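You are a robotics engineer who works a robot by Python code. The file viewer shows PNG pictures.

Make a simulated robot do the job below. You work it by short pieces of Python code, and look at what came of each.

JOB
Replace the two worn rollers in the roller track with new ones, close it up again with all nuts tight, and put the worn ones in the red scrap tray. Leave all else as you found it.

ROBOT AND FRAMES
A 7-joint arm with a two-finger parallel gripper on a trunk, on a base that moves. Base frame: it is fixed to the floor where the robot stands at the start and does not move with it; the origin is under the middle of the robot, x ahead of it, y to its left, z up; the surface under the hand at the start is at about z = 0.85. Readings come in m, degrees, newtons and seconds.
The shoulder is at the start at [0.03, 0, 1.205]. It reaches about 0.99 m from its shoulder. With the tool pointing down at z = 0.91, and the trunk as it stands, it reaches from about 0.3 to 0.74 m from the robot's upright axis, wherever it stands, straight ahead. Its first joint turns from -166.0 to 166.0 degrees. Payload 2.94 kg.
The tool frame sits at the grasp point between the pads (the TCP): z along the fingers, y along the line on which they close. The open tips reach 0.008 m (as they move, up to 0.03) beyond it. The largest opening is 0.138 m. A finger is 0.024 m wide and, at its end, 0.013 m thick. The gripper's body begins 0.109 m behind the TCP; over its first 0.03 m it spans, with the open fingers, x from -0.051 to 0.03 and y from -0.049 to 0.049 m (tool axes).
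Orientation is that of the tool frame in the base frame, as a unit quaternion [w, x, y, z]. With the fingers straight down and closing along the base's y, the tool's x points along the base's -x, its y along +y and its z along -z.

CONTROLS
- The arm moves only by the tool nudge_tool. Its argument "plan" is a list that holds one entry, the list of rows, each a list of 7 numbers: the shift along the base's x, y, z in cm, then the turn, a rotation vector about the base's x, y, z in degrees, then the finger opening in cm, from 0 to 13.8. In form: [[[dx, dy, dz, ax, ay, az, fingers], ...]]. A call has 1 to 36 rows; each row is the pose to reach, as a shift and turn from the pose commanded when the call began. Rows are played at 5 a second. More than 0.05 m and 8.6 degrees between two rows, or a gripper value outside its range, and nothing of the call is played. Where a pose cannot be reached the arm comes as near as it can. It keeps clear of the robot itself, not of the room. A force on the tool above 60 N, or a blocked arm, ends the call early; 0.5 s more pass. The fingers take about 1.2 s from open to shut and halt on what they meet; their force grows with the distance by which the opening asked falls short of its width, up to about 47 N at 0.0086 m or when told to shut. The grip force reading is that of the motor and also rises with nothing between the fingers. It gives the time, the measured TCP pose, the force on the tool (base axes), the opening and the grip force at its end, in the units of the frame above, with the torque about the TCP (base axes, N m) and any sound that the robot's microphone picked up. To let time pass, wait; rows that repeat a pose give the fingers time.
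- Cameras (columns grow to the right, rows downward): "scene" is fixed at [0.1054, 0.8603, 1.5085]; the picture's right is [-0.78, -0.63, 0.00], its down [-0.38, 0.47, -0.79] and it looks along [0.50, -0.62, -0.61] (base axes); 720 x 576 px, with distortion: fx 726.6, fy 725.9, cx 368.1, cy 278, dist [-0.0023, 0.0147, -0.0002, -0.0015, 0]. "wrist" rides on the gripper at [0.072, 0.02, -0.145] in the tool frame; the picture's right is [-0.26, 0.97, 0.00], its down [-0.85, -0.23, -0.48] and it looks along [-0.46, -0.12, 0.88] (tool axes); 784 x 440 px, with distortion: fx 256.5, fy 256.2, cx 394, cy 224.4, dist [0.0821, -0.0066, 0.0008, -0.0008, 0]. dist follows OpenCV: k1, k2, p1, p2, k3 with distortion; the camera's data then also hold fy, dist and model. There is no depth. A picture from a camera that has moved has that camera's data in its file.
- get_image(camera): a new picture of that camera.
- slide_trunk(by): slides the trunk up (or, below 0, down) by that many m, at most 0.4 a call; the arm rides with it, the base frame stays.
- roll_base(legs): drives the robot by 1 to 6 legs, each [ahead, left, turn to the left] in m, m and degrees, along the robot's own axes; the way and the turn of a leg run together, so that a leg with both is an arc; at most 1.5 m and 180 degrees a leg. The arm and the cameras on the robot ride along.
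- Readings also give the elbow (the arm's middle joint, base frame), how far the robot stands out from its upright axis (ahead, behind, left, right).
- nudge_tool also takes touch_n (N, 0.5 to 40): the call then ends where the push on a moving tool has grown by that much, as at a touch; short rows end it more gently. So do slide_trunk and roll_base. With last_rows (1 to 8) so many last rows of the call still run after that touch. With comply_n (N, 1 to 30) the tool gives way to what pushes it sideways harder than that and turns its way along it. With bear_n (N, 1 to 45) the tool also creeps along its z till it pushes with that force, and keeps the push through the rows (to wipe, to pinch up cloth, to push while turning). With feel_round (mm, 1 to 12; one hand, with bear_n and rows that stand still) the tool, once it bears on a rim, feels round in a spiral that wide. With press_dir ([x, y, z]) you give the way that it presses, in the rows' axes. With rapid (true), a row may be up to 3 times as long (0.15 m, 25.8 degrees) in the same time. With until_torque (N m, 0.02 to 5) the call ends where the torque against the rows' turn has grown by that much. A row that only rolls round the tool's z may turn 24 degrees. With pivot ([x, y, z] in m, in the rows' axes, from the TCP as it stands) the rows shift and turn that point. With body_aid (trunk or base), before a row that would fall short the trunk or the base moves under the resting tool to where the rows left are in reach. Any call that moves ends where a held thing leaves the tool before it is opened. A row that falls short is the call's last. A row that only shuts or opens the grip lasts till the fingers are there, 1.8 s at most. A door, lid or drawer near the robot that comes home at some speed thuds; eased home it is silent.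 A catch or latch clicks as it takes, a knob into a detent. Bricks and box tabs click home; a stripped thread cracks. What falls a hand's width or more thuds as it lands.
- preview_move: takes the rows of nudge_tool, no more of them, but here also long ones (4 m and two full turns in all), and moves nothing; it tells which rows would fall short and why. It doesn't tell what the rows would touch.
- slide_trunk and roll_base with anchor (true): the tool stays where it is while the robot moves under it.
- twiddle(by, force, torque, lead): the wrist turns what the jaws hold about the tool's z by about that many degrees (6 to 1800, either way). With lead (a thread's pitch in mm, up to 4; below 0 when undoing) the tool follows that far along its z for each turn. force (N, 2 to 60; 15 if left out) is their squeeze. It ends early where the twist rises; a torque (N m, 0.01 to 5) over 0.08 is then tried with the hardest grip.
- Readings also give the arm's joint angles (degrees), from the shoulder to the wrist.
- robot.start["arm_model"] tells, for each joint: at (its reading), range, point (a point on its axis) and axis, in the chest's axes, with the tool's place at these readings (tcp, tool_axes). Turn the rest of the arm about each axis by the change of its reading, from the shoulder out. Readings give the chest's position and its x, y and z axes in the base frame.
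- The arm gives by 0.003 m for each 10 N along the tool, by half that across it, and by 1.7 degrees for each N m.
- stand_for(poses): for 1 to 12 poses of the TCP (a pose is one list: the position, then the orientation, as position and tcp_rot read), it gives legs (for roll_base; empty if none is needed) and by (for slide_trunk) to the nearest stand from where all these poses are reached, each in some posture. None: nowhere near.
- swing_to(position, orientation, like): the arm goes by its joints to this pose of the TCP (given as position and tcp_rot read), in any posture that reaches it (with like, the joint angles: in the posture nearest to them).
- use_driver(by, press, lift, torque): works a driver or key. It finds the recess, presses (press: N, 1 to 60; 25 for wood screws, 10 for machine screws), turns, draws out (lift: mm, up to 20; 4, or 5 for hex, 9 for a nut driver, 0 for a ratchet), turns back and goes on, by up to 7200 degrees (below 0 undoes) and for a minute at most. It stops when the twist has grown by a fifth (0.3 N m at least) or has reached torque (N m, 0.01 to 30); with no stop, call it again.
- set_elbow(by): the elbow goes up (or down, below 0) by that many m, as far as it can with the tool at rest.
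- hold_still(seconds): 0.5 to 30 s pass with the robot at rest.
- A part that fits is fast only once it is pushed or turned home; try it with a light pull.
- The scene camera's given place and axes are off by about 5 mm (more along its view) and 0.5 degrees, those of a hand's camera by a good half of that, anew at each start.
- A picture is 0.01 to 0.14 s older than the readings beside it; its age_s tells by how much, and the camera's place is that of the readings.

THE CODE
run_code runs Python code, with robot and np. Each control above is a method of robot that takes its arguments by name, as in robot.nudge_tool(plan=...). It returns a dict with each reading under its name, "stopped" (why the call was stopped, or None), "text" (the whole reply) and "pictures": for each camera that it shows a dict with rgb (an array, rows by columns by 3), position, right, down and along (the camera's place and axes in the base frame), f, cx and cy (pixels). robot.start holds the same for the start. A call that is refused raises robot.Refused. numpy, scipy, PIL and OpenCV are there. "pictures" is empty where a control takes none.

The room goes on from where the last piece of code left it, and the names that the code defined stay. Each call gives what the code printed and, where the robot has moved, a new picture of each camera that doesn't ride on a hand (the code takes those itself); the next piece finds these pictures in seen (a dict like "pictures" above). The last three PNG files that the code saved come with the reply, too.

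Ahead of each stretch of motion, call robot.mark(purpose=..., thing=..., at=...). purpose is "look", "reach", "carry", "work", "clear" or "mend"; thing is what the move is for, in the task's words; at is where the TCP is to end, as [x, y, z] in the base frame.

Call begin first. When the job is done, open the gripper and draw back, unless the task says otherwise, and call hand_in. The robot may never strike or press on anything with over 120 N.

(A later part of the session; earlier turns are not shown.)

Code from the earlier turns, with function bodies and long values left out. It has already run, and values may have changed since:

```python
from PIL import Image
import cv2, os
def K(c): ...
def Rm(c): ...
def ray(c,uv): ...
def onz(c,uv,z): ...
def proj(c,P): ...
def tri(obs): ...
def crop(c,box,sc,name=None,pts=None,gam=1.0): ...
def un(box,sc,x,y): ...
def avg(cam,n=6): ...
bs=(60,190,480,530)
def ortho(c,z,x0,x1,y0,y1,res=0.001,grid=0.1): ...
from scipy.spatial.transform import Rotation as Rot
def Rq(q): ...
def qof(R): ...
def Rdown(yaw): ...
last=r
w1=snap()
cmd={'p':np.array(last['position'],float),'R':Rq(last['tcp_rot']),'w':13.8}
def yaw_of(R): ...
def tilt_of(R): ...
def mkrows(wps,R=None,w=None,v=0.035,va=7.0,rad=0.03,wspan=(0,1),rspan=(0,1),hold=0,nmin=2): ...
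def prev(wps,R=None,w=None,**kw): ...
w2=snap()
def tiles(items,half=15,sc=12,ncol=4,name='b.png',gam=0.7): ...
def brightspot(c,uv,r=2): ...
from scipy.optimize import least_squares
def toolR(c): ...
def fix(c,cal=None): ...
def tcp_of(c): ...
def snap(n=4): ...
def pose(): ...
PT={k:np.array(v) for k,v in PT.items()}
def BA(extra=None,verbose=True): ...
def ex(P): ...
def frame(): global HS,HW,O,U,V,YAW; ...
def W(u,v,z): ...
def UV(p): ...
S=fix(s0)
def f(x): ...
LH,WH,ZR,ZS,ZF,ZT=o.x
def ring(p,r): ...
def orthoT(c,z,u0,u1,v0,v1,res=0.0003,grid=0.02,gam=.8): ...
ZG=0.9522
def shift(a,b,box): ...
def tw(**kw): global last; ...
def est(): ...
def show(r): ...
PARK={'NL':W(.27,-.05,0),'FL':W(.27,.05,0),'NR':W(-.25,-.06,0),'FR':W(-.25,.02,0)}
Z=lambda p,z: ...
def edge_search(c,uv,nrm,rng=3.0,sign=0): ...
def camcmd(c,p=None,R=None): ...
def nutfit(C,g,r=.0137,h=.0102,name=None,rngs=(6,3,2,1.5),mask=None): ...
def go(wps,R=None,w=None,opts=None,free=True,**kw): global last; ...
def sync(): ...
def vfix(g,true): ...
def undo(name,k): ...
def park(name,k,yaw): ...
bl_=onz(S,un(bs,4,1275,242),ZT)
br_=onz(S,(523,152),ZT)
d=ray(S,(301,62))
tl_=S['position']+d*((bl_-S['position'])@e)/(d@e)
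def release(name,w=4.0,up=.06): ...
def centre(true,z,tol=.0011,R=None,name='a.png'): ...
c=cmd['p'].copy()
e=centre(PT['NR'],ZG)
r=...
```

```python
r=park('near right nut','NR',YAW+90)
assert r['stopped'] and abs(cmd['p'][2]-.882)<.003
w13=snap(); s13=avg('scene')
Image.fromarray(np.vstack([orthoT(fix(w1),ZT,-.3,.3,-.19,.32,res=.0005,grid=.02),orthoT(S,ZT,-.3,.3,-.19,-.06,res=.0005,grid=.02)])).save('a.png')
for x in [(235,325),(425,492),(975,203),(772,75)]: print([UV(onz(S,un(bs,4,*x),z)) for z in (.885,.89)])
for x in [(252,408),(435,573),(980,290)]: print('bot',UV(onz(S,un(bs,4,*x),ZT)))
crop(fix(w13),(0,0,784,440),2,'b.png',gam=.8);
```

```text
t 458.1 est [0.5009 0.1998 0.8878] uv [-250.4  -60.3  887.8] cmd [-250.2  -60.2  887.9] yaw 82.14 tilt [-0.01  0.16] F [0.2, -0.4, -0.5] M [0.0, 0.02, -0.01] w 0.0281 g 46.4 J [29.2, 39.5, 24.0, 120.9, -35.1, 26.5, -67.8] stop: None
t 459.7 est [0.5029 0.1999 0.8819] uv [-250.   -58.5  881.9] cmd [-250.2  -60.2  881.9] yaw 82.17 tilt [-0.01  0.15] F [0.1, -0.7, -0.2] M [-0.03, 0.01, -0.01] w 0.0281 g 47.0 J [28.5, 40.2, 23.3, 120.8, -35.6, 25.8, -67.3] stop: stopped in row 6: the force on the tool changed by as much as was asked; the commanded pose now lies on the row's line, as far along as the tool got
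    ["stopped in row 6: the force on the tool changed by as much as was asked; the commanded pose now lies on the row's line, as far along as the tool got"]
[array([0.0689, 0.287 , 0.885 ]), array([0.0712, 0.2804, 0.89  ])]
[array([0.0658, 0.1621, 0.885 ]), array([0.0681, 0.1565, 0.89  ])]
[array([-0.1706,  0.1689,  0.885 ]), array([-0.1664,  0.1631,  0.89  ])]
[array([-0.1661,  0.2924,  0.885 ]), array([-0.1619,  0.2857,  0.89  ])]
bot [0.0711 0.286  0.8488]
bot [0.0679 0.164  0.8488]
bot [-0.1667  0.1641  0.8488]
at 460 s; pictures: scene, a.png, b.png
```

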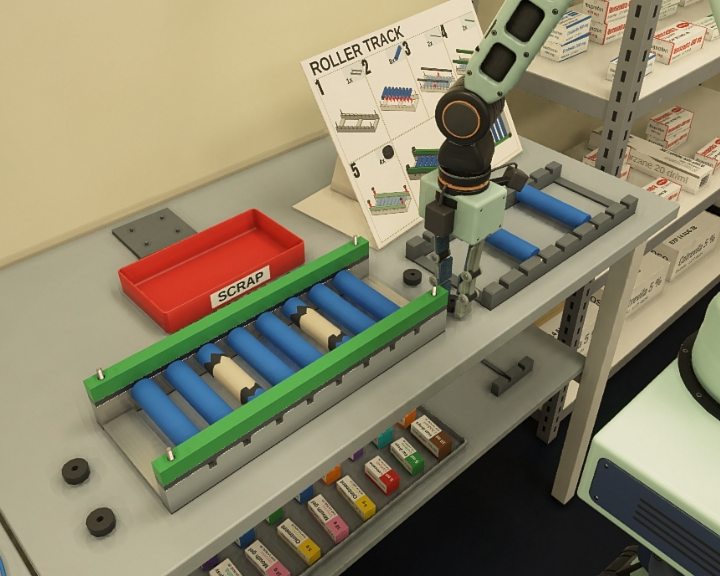

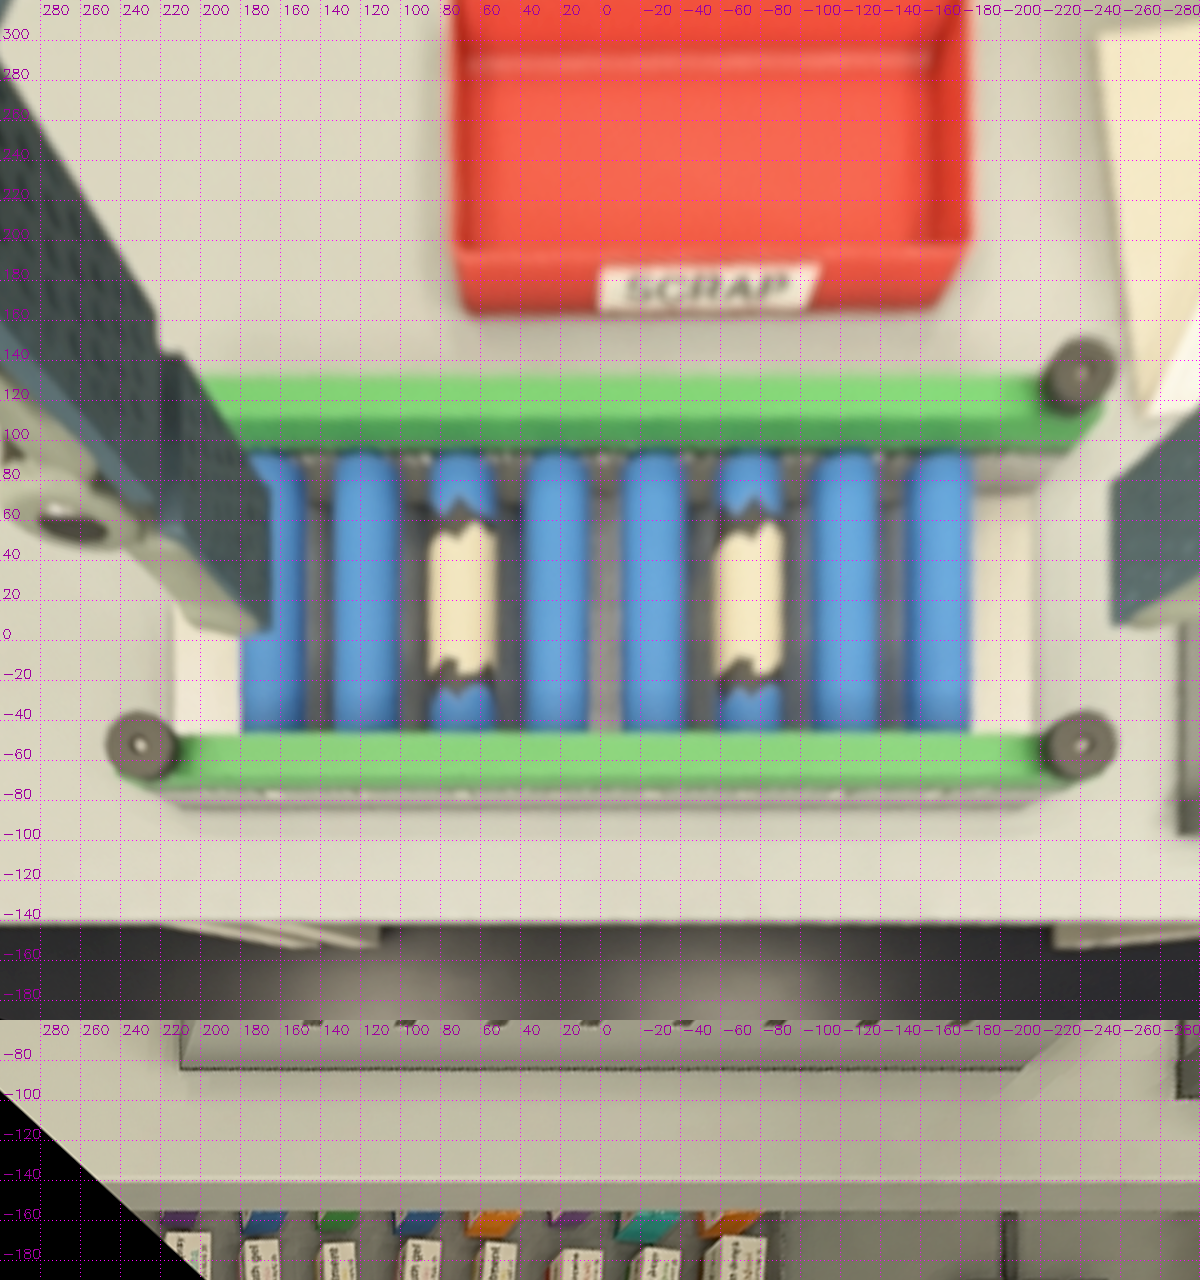

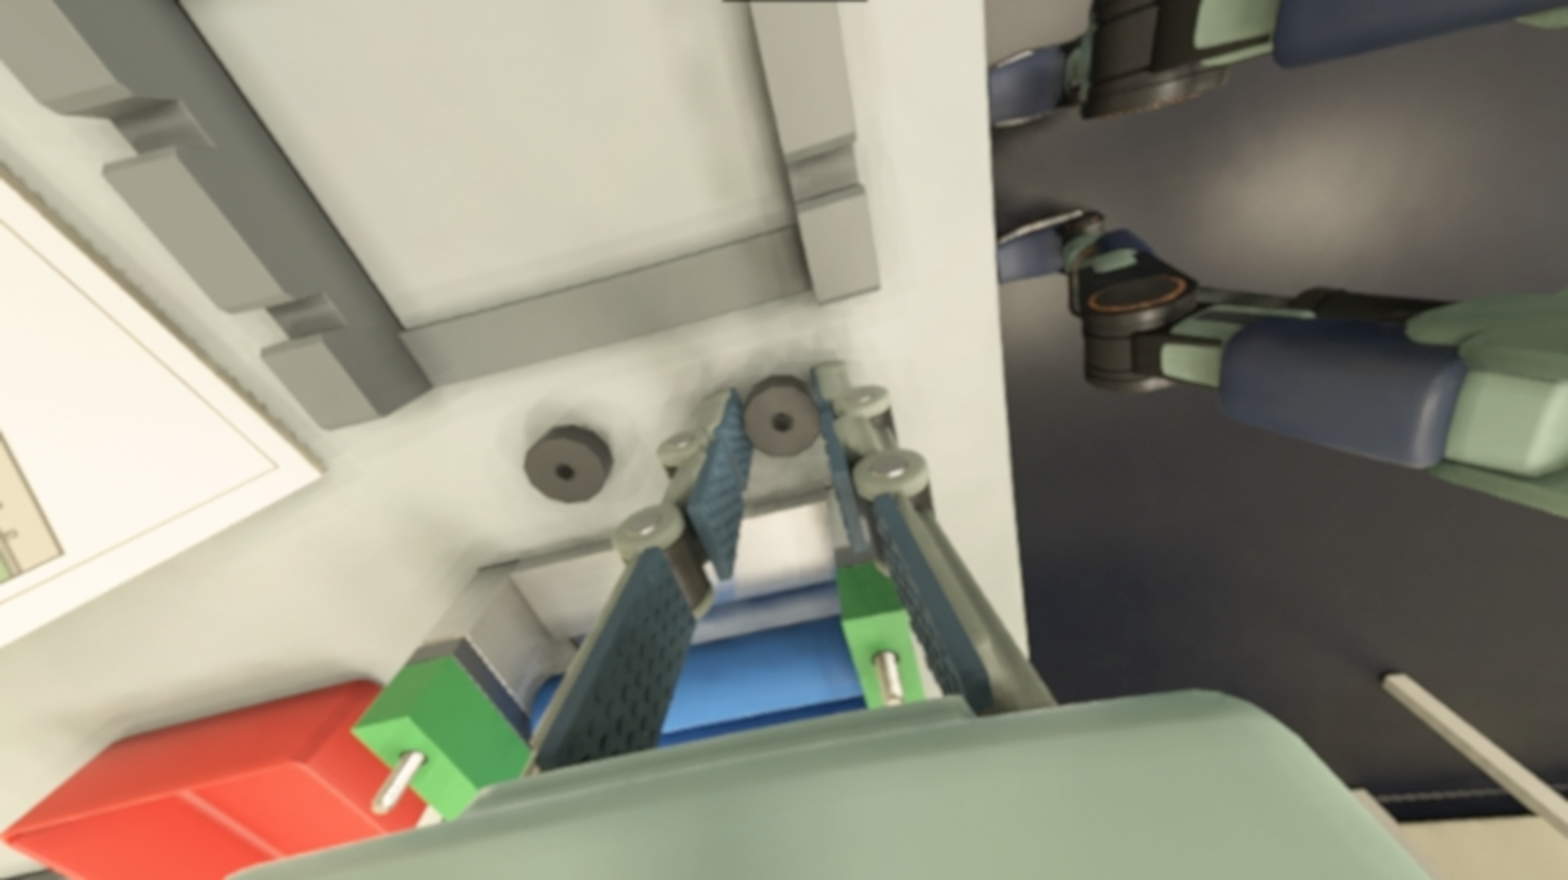

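```python
release('near right nut')
ZRG=0.9375
robot.mark(purpose='reach',thing='near green rail',at=W(0,-HW,ZRG).tolist())
c=cmd['p'].copy()
go([Z(c,1.0),W(0,-HW,1.0),W(0,-HW,ZRG)],Rdown(YAW+90),w=3.2,wspan=(.35,.7),rad=.04,v=.04)
w14=snap(); s14=avg('scene')
crop(fix(w14),(0,0,784,440),2,'a.png',gam=.8);
a=np.vstack([np.hstack([crop(s14,(150,435,190,475),18,gam=.7),crop(s14,(80,355,120,395),18,gam=.7)]),np.hstack([crop(s14,(415,275,455,315),18,gam=.7),crop(w13,(420,315,470,365),14,gam=.7)[:700].repeat(1,0)]) if False else np.hstack([crop(s14,(415,275,455,315),18,gam=.7),crop(w13,(425,318,465,358),18,gam=.7)])])
Image.fromarray(a).save('b.png')
```

```text
t 460.4 est [0.5004 0.2008 0.882 ] uv [-249.5  -61.   882. ] cmd [-250.2  -60.2  881.9] yaw 82.14 tilt [-0.02  0.18] F [0.0, 0.7, 0.1] M [0.0, 0.0, 0.01] w 0.0405 g 0.0 J [28.4, 40.2, 23.3, 121.0, -35.7, 25.7, -67.2] stop: None
    ['mean force: [0.13, -0.05, -0.15]']
t 463.5 est [0.5194 0.4495 0.9366] uv [ -0.6 -77.3 936.6] cmd [ -0.2 -76.3 937.1] yaw 82.01 tilt [-0.06  0.06] F [0.5, 0.4, -0.1] M [0.01, -0.01, 0.02] w 0.0318 g 0.1 J [-0.7, 35.9, 30.7, 116.7, -31.1, 35.5, -37.2] stop: None
at 463 s; pictures: scene, a.png, b.png
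```

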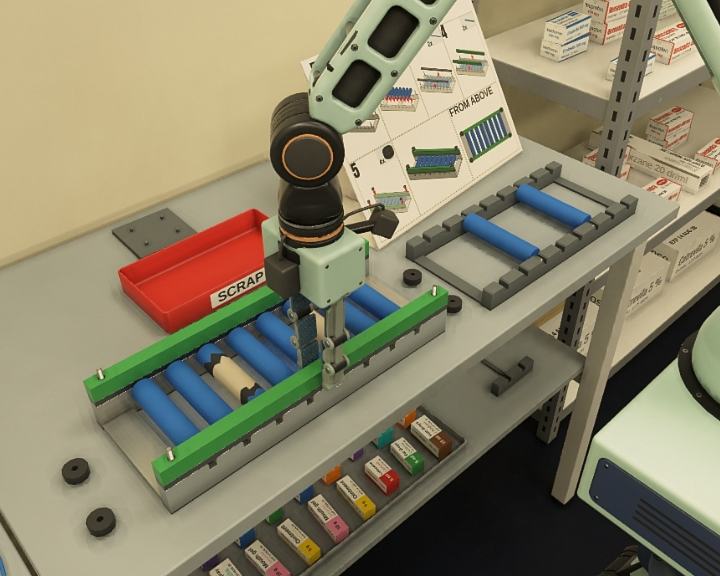

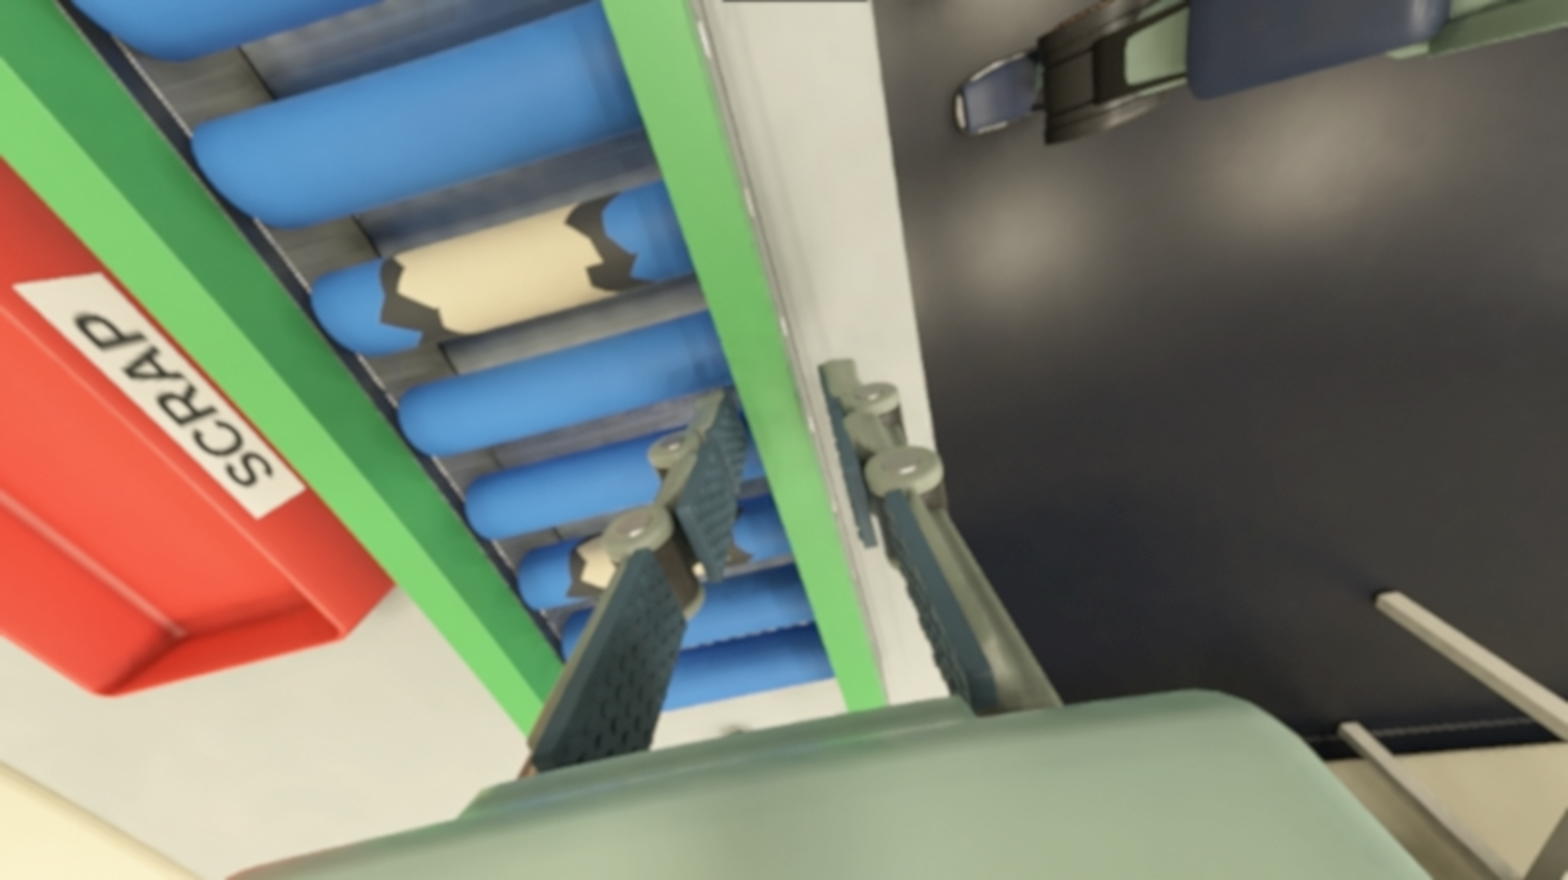

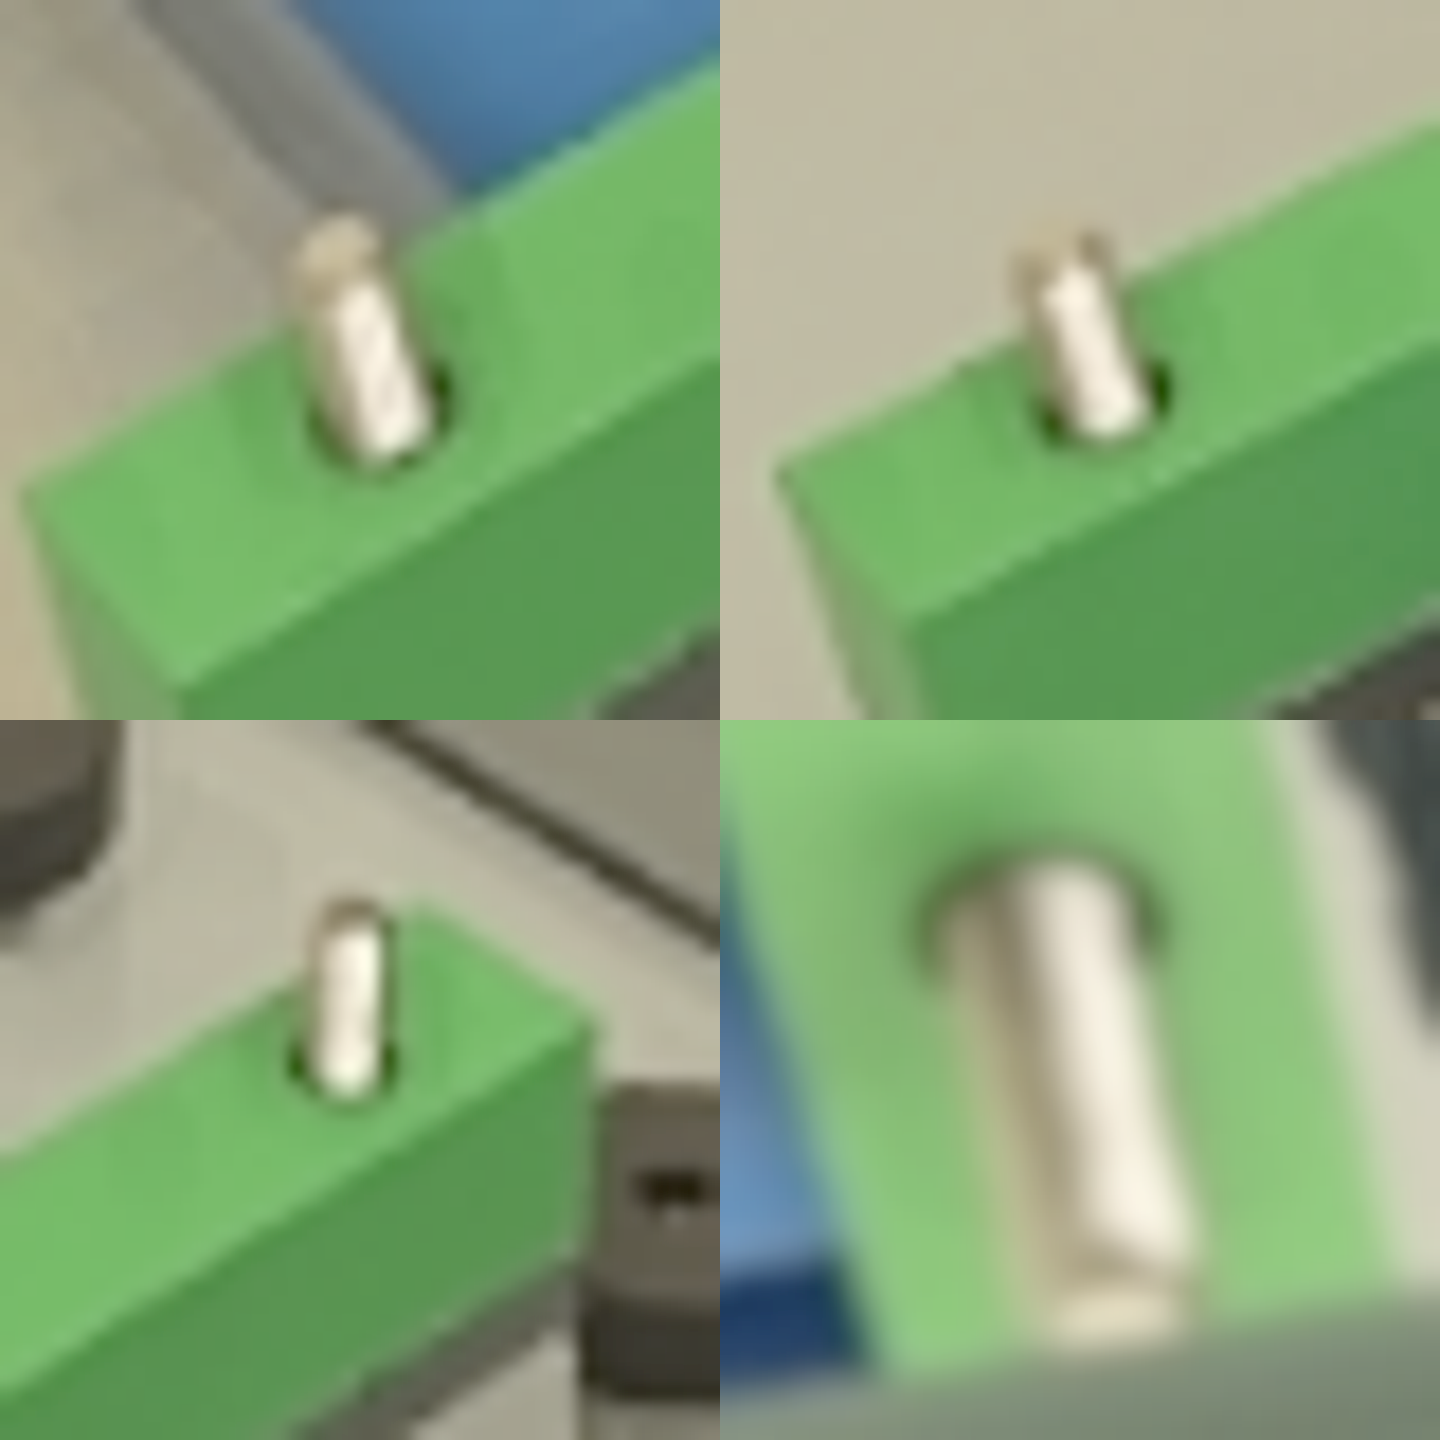

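```python
TR=np.c_[U,V,[0,0,1]]   # track axes (left-handed: u left, v away, z up)
def WT(P): return O+np.asarray(P)@TR.T
def TW(P): return (np.asarray(P)-O)@TR
def objM(x):
    """x=(u,v,z,dv/du,dz/du,dz/dv)"""
    a=np.array([1,x[3],x[4]]); a/=np.linalg.norm(a); b=np.array([-x[3],1,x[5]]); b-=a*(a@b); b/=np.linalg.norm(b); return np.c_[a,b,np.cross(a,b)]
def objW(x,L): return WT(x[:3]+np.asarray(L)@objM(x).T)
def hitbox(c0,P,ctr,M,half,short=.0015):
    o=(c0-ctr)@M; d=(P-c0)@M; L=np.linalg.norm(d,axis=1); d=d/L[:,None]; d=np.where(np.abs(d)<1e-9,1e-9,d)
    t1=(-half-o)/d; t2=(half-o)/d; tn=np.minimum(t1,t2).max(1); tf=np.maximum(t1,t2).min(1)
    return (tn<tf)&(tf>0)&(tn<L-short)
def gripboxes(p,Rt,w,scene):
    B=[]
    for s in (1,-1):
        B.append((p+Rt@[0,s*(w/2+.007),.015],Rt,np.array([.0145,.0095,.018])))
        B.append((p+Rt@[0,s*(w/2+.011),-.03],Rt,np.array([.0175,.0145,.032])))
        B.append((p+Rt@[0,s*(w/2+.016),-.085],Rt,np.array([.018,.022,.03])))
    if scene:
        B.append((p+Rt@[-.015,0,-.17],Rt,np.array([.065,.056,.066]))); B.append((p+Rt@[.08,.02,-.165],Rt,np.array([.035,.035,.04]))); B.append((p+Rt@[0,0,-.29],Rt,np.array([.06,.06,.07])))
    return B
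HB=.009; 
BAR={'railN':dict(x=np.array([0,-HW,ZS,0,0,0.]),h=ZR-ZS),'railF':dict(x=np.array([0,HW,ZS,0,0,0.]),h=ZR-ZS),
     'stripN':dict(x=np.array([0,-HW,ZF,0,0,0.]),h=ZS-ZF),'stripF':dict(x=np.array([0,HW,ZF,0,0,0.]),h=ZS-ZF)}
def barbox(k,x=None):
    b=BAR[k]; x=b['x'] if x is None else x; return (objW(x,[0,0,b['h']/2]),TR@objM(x),np.array([LH,HB,b['h']/2]))
def staticboxes():
    B=[(W(0,s*HW,(ZF+ZT)/2),TR,np.array([LH,HB,(ZF-ZT)/2])) for s in (1,-1)]
    B+=[(W(u,0,.882),TR,np.array([.013,.065,.0135])) for u in np.arange(-3.5,4)*.044]
    B.append((W(-.05,.226,.868),TR,np.array([.118,.062,.019])))
    return B
def seg(a,b,step=.004):
    a=np.array(a,float);b=np.array(b,float); n=max(2,int(np.linalg.norm(b-a)/step)); t=(np.arange(n)+.5)/n
    return a+t[:,None]*(b-a),np.tile((b-a)/np.linalg.norm(b-a),(n,1))
def measure(C,Pw,Tw,boxes,rng,sign=0,thr=5):
    uv=proj(C,Pw); t=proj(C,Pw+Tw*1e-3)-uv; n=np.c_[t[:,1],-t[:,0]]; n/=np.linalg.norm(n,axis=1)[:,None]
    H,Wd=C['rgb'].shape[:2]; Q=(Pw-C['position'])@Rm(C).T
    ok=(uv[:,0]>6)&(uv[:,0]<Wd-7)&(uv[:,1]>6)&(uv[:,1]<H-7)&(Q[:,2]>.03)&(np.hypot(Q[:,0],Q[:,1])<1.9*Q[:,2])
    if C['f']<400: ok&=uv[:,1]<np.interp(uv[:,0],[100,225,245,480,490,610,640,720],[434,404,385,343,349,339,348,430])
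    for b in boxes: ok&=~hitbox(C['position'],Pw,*b)
    d,s=edge_search(C,uv,n,rng,sign); ok&=s>thr
    return uv+n*d[:,None],n,ok,d
def linefit(C,a,b,boxes,rng=3,axis=1):
    """offset (along axis, track coords) and slope of a straight edge"""
    P,T=seg(a,b); mid=P.mean(0); s=(P-mid)@T[0]; x=np.zeros(2); e=np.eye(3)[axis]
    for r_ in (rng,1.5):
        E,n,ok,d=measure(C,WT(P+np.outer(x[0]+x[1]*s,e)),T@TR.T,boxes,r_)
        if ok.sum()<4: return None
        o=least_squares(lambda x:((proj(C,WT(P+np.outer(x[0]+x[1]*s,e)))-E)*n).sum(1)[ok],x,x_scale=[.001,.005],loss='cauchy',f_scale=.3); x=o.x
    return round((mid[axis]+x[0])*1000,2),round(np.degrees(x[1]),3),int(ok.sum()),round(float(np.median(np.abs(o.fun))),2)
SB=staticboxes()+[barbox(k) for k in BAR]
for nm,C,gb in [('S',S,[]),('w1',fix(w1),gripboxes(w1['tcp'],toolR(w1),.138,0)),('w2',fix(w2),gripboxes(w2['tcp'],toolR(w2),.05,0)),('w14',camcmd(w14),gripboxes(cmd['p'],cmd['R'].as_matrix(),.032,0))]:
    print(nm,'table',linefit(C,(-.2,-.141,ZT),(.2,-.141,ZT),SB+gb))
    for s in (-1,1):
        print('   side',s,[linefit(C,(-.17,s*HW+dv,z),(.17,s*HW+dv,z),SB+gb,rng=2) for dv,z in [(HB,ZR),(-HB,ZR),(-HB,ZS),(-HB,ZF),(-HB,ZT)]])
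```

```text
S table (np.float64(-140.92), np.float64(0.019), 100, 0.09)
   side -1 [(np.float64(-66.61), np.float64(-0.007), 85, 0.07), (np.float64(-84.76), np.float64(-0.023), 85, 0.08), (np.float64(-84.45), np.float64(-0.077), 85, 0.13), (np.float64(-84.66), np.float64(0.067), 78, 0.2), (np.float64(-85.48), np.float64(0.024), 85, 0.07)]
   side 1 [(np.float64(85.32), np.float64(-0.046), 80, 0.14), (np.float64(66.99), np.float64(-0.043), 85, 0.08), (np.float64(67.09), np.float64(-0.019), 62, 0.17), None, (np.float64(66.12), np.float64(0.148), 8, 0.05)]
w1 table (np.float64(-141.22), np.float64(-0.011), 94, 0.15)
   side -1 [(np.float64(-66.02), np.float64(-0.03), 85, 0.06), (np.float64(-84.35), np.float64(-0.035), 85, 0.07), (np.float64(-85.82), np.float64(-0.07), 85, 0.08), None, (np.float64(-85.63), np.float64(-0.056), 85, 0.08)]
   side 1 [(np.float64(85.08), np.float64(-0.046), 80, 0.05), (np.float64(67.12), np.float64(-0.043), 78, 0.06), (np.float64(64.08), np.float64(0.006), 73, 0.19), None, None]
w2 table (np.float64(-141.18), np.float64(-0.063), 99, 0.09)
   side -1 [(np.float64(-66.34), np.float64(-0.034), 77, 0.11), (np.float64(-84.59), np.float64(-0.129), 85, 0.05), (np.float64(-86.31), np.float64(-0.087), 75, 0.14), (np.float64(-84.36), np.float64(-0.14), 31, 0.16), (np.float64(-85.54), np.float64(-0.107), 85, 0.08)]
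   side 1 [(np.float64(85.43), np.float64(0.019), 19, 0.04), (np.float64(67.6), np.float64(-0.091), 26, 0.07), (np.float64(63.48), np.float64(-0.077), 26, 0.25), None, None]
w14 table None
   side -1 [None, (np.float64(-84.91), np.float64(0.371), 28, 0.12), (np.float64(-85.01), np.float64(0.195), 18, 0.09), (np.float64(-86.75), np.float64(-1.064), 19, 0.44), None]
   side 1 [None, None, (np.float64(67.52), np.float64(0.387), 16, 0.65), None, None]
at 463 s; pictures: none, as the robot has not moved
```

```python
C=camcmd(w14); print(C['position'],fix(w14)['position'],C['right'],fix(w14)['right'])
P=np.vstack([WT(seg((-.2,v,z),(.2,v,z),.01)[0]) for v,z in [(-.141,ZT),(-HW+HB,ZR),(-HW-HB,ZR),(HW+HB,ZR),(HW-HB,ZR)]])
crop(C,(0,0,560,400),3,'a.png',pts=P,gam=.8);
gb=gripboxes(cmd['p'],cmd['R'].as_matrix(),.032,0)
Pw=WT(seg((-.2,-.141,ZT),(.2,-.141,ZT),.01)[0])
print([hitbox(C['position'],Pw,*b).sum() for b in SB+gb])
print(measure(C,Pw,np.tile(U,(len(Pw),1)),[],5)[2:])
```

```text
[0.4886 0.3811 1.0805] [0.4875 0.3806 1.0797] [-0.9167  0.3996  0.0046] [-0.9174  0.3979  0.0052]
[np.int64(0), np.int64(0), np.int64(0), np.int64(0), np.int64(0), np.int64(0), np.int64(0), np.int64(0), np.int64(0), np.int64(0), np.int64(0), np.int64(0), np.int64(0), np.int64(0), np.int64(0), np.int64(0), np.int64(13), np.int64(13), np.int64(0), np.int64(0), np.int64(0)]
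(array([False, False, False, False, False, False, False, False, False,
        True,  True,  True,  True,  True,  True,  True,  True,  True,
        True,  True,  True,  True,  True,  True,  True,  True,  True,
        True,  True,  True,  True,  True,  True,  True,  True,  True,
        True,  True,  True,  True]), array([-3.1214,  1.4201, -2.867 ,  2.1952,  4.9696,  3.7468,  3.3185,
        0.4497, -2.2455, -3.9704, -3.9698, -3.8417, -3.7453, -3.5719,
       -3.4304, -3.4626, -3.5762, -3.3645, -3.504 , -3.3676, -3.2644,
       -3.1869, -2.939 , -3.0613, -2.9105, -2.8946, -2.8788, -1.2003,
       -1.5656, -1.452 , -1.5374, -0.9852,  1.9757,  4.6757, -1.431 ,
        0.6102,  2.692 , -4.6075, -2.3784, -0.6231]))
at 463 s; pictures: a.png
```

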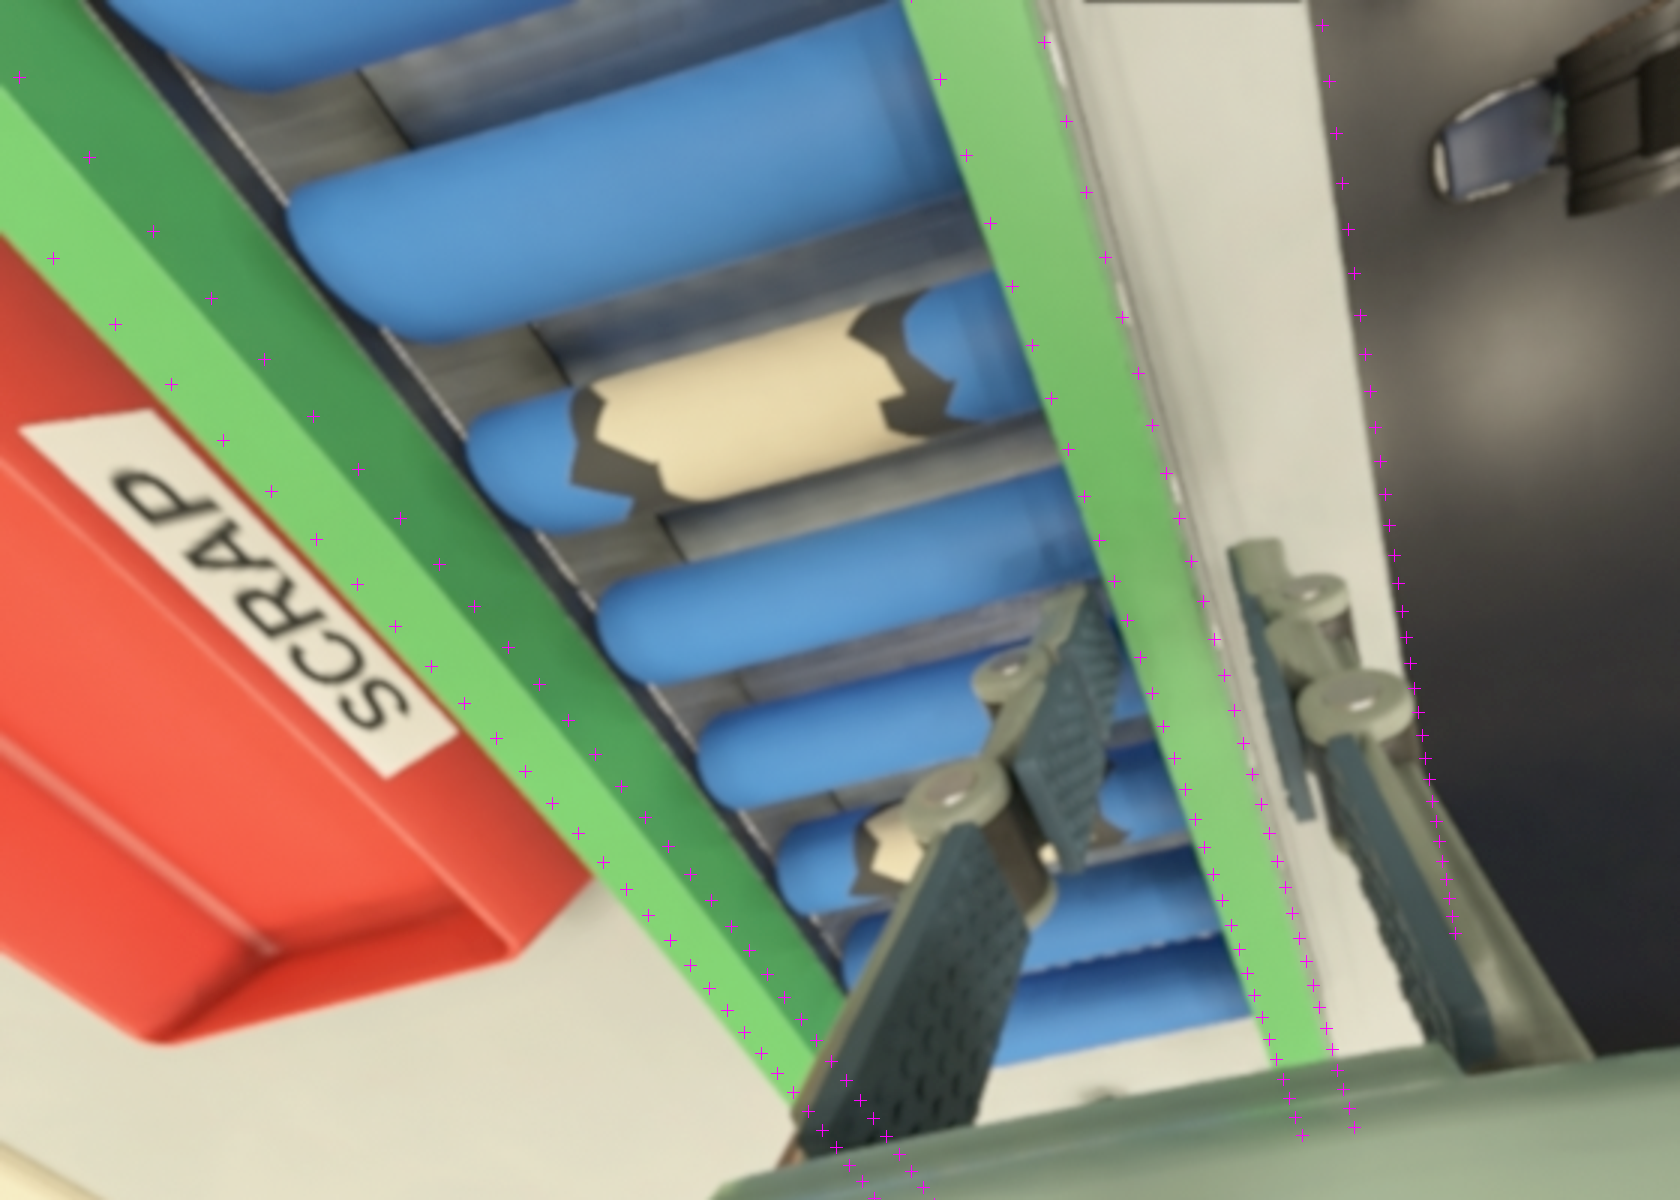

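```python
VT=-.1410
def baredges(k,C,x=None,ends=True,sep=3.2):
    """visible, well separated edges of a bar, in its own frame"""
    b=BAR[k]; x=b['x'] if x is None else x; h=b['h']; c=(TW(C['position'])-x[:3])@objM(x); Lh=LH-.004
    sv=1 if c[1]>HB else -1 if c[1]<-HB else 0; su=1 if c[0]>LH else -1 if c[0]<-LH else 0
    E=[]
    px=lambda a,b_: np.linalg.norm(np.diff(proj(C,objW(x,[a,b_])),axis=0))
    side_ok=sv!=0 and px([0,sv*HB,0],[0,sv*HB,h])>sep and (C['f']>400 or abs(c[1])>.06)
    for s in (1,-1):
        if s!=sv or side_ok: E.append(((-Lh,s*HB,h),(Lh,s*HB,h),.004))
    if sv and (side_ok or C['f']<400): E.append(((-Lh,sv*HB,0),(Lh,sv*HB,0),.004))
    if ends and C['f']>400:
        for s in (1,-1):
            if s!=su: E.append(((s*LH,-HB+.002,h),(s*LH,HB-.002,h),.001))
            if sv and s!=su and h>.01: E.append(((s*LH,sv*HB,.003),(s*LH,sv*HB,h-.003),.001))
        if su and h>.01: E.append(((su*LH,-sv*HB,.003),(su*LH,-sv*HB,h-.003),.001))
    return E
def statedges(C):
    E=[((-.28,VT,ZT),(.3,VT,ZT),.005)]
    for s,ks in ((-1,'N'),(1,'F')):
        if any(abs(BAR[n+ks]['x'][1]-s*HW)<.004 and BAR[n+ks]['x'][2]<ZS+.002 for n in ('rail','strip')): continue
        c=TW(C['position']); sv=1 if c[1]>s*HW else -1
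        if abs(c[1]-s*HW)<.04 and C['f']<400: continue
        for u in np.arange(-4,5)*.044:
            E.append(((u-.013,s*HW-sv*HB,ZF),(u+.013,s*HW-sv*HB,ZF),.004))
    return E
def fit(wc=None,sc=None,free=(),p=None,R=None,held=None,sp=.0008,sr=.15,name=None,rngs=(6,3,1.5,1.2),prior=None,use=None,box=None,verbose=True):
    p0=est()[0] if p is None else p; R0=est()[1] if R is None else R; w=last['width']
    keys=list(free); x=np.r_[np.zeros(6),np.concatenate([BAR[k]['x'] for k in keys]) if keys else []]; x0=x.copy()
    def cams(x):
        pp=p0+TR@x[:3]; RR=Rot.from_rotvec(x[3:6])*R0
        return pp,RR,([camcmd(wc,pp,RR)] if wc else [])+([fix(sc)] if sc else [])
    def bx(x,k): return x[6+6*keys.index(k):12+6*keys.index(k)] if k in keys else BAR[k]['x']
    for rng in rngs:
        pp,RR,Cs=cams(x); M=[]
        for ci,C in enumerate(Cs):
            boxes=staticboxes()+[barbox(k,bx(x,k)) for k in BAR]+gripboxes(pp,RR.as_matrix(),w,C['f']>400)
            items=[(k,e) for k in BAR if (k in keys or (C['f']<400 and k in (use if use is not None else BAR))) for e in baredges(k,C,bx(x,k)) if not (k.startswith('strip') and k not in keys and abs(BAR['rail'+k[-1]]['x'][2]-BAR[k]['x'][2]-BAR[k]['h'])<.002 and abs(BAR['rail'+k[-1]]['x'][1]-BAR[k]['x'][1])<.005)]
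            if C['f']<400: items+=[(None,e) for e in statedges(C)]
            for k,(a,b,st) in items:
                P,T=seg(a,b,st); Pw=objW(bx(x,k),P) if k else WT(P); Tw=T@(TR@objM(bx(x,k))).T if k else T@TR.T
                E,n,ok,d=measure(C,Pw,Tw,boxes,rng if C['f']<400 else min(rng,3))
                if ok.sum()>2: M.append((ci,k,P[ok],E[ok],n[ok],(0.35 if st<.002 else .3*np.sqrt(max(1,ok.sum()/6)))))
        def res(x):
            pp,RR,Cs=cams(x); r=[x[:3]/sp,np.degrees(x[3:6])/sr]
            for i,k in enumerate(keys):
                r.append((bx(x,k)-x0[6+6*i:12+6*i])/(np.array(prior) if prior is not None else np.array([.003,.003,.002,.01,.01,.01])))
            if held:
                xb=bx(x,held[0]); Rt=RR.as_matrix(); q=(objW(xb,[0,0,BAR[held[0]]['h']])-pp)@Rt; Mb=Rt.T@TR@objM(xb)
                r.append([q[1]/.0004,(q[2]-held[1])/.0006,Mb[1,0]/.003,Mb[1,2]/.01])
            for ci,k,P,E,n,sg in M:
                e=((proj(Cs[ci],objW(bx(x,k),P) if k else WT(P))-E)*n).sum(1); s=max(.4,rng/4)
                r.append(np.sign(e)*s*np.sqrt(np.log1p((e/s)**2))/sg)
            return np.concatenate([np.ravel(a) for a in r])
        o=least_squares(res,x,x_scale=.001); x=o.x
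    sd=np.sqrt(np.diag(np.linalg.pinv(o.jac.T@o.jac))); pp,RR,Cs=cams(x)
    if verbose:
        print('hand uvz',np.round(UV(pp)*1000,2),'+-',np.round(sd[:3]*1000,2),'yaw-YAW %.2f'%(yaw_of(RR)-YAW),'tilt',np.round(tilt_of(RR),2),' moved',np.round(x[:3]*1000,2))
        for i,k in enumerate(keys):
            xb=bx(x,k); print(k,np.round(xb[:3]*1000,2),np.round(np.degrees(xb[3:]),2),'+-',np.round(sd[6+6*i:9+6*i]*1000,2),np.round(np.degrees(sd[9+6*i:12+6*i]),2),'holes L/R',np.round(TW(objW(xb,[[HS,0,0],[-HS,0,0]]))*1000,1).tolist())
        print('  edges',[(ci,k,len(P),round(float(np.median(((proj(Cs[ci],objW(bx(x,k),P) if k else WT(P))-E)*n).sum(1))),2)) for ci,k,P,E,n,sg in M if len(P)>7])
    if name:
        ims=[]
        for ci,C in enumerate(Cs):
            bb=(100,0,660,380) if C['f']<400 else (box or (60,190,480,540)); s_=3 if C['f']<400 else 4; A=crop(C,bb,s_,gam=.8).copy()
            for cj,k,P,E,n,sg in M:
                if cj!=ci: continue
                for e in proj(C,objW(bx(x,k),P) if k else WT(P)): cv2.circle(A,(int((e[0]-bb[0]+.5)*s_),int((e[1]-bb[1]+.5)*s_)),1,(255,0,255),-1)
            Image.fromarray(A).save(name+str(ci)+'.png')
    return pp,RR,{k:bx(x,k).copy() for k in keys}
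_,_,xs=fit(None,s14,free=['railN','railF'],prior=[.001,.001,.0001,.01,.0003,.001])
for k in xs: BAR[k]['x']=xs[k]
pp,RR,_=fit(w14,name='f')
```

```text
hand uvz [ -0.64 -77.3  936.61] +- [0.8 0.8 0.8] yaw-YAW 90.11 tilt [-0.06  0.06]  moved [0. 0. 0.]
railN [  0.12 -75.74 896.29] [ 0.1  -0.02  0.  ] +- [0.1  0.13 0.1 ] [0.04 0.02 0.06] holes L/R [[192.5, -75.4, 896.2], [-192.2, -76.1, 896.3]]
railF [  0.23  76.29 896.2 ] [-0.08 -0.    0.  ] +- [0.11 0.29 0.1 ] [0.13 0.02 0.06] holes L/R [[192.6, 76.0, 896.2], [-192.1, 76.6, 896.2]]
  edges [(0, 'railN', 81, 0.02), (0, 'railN', 88, -0.05), (0, 'railN', 88, 0.12), (0, 'railN', 13, 0.19), (0, 'railN', 16, 0.15), (0, 'railN', 16, -0.11), (0, 'railF', 47, 0.02), (0, 'railF', 49, -0.04), (0, 'railF', 51, 0.05), (0, 'railF', 16, -0.02)]
hand uvz [ -0.65 -78.07 937.02] +- [0.8  0.09 0.17] yaw-YAW 90.12 tilt [-0.53  0.01]  moved [-0.01 -0.77  0.41]
  edges [(0, 'railN', 48, 0.03), (0, 'railN', 11, -0.76), (0, 'railF', 44, 0.53), (0, 'railF', 45, 0.03), (0, 'railF', 48, -0.47), (0, None, 29, 0.29)]
at 463 s; pictures: f0.png
```

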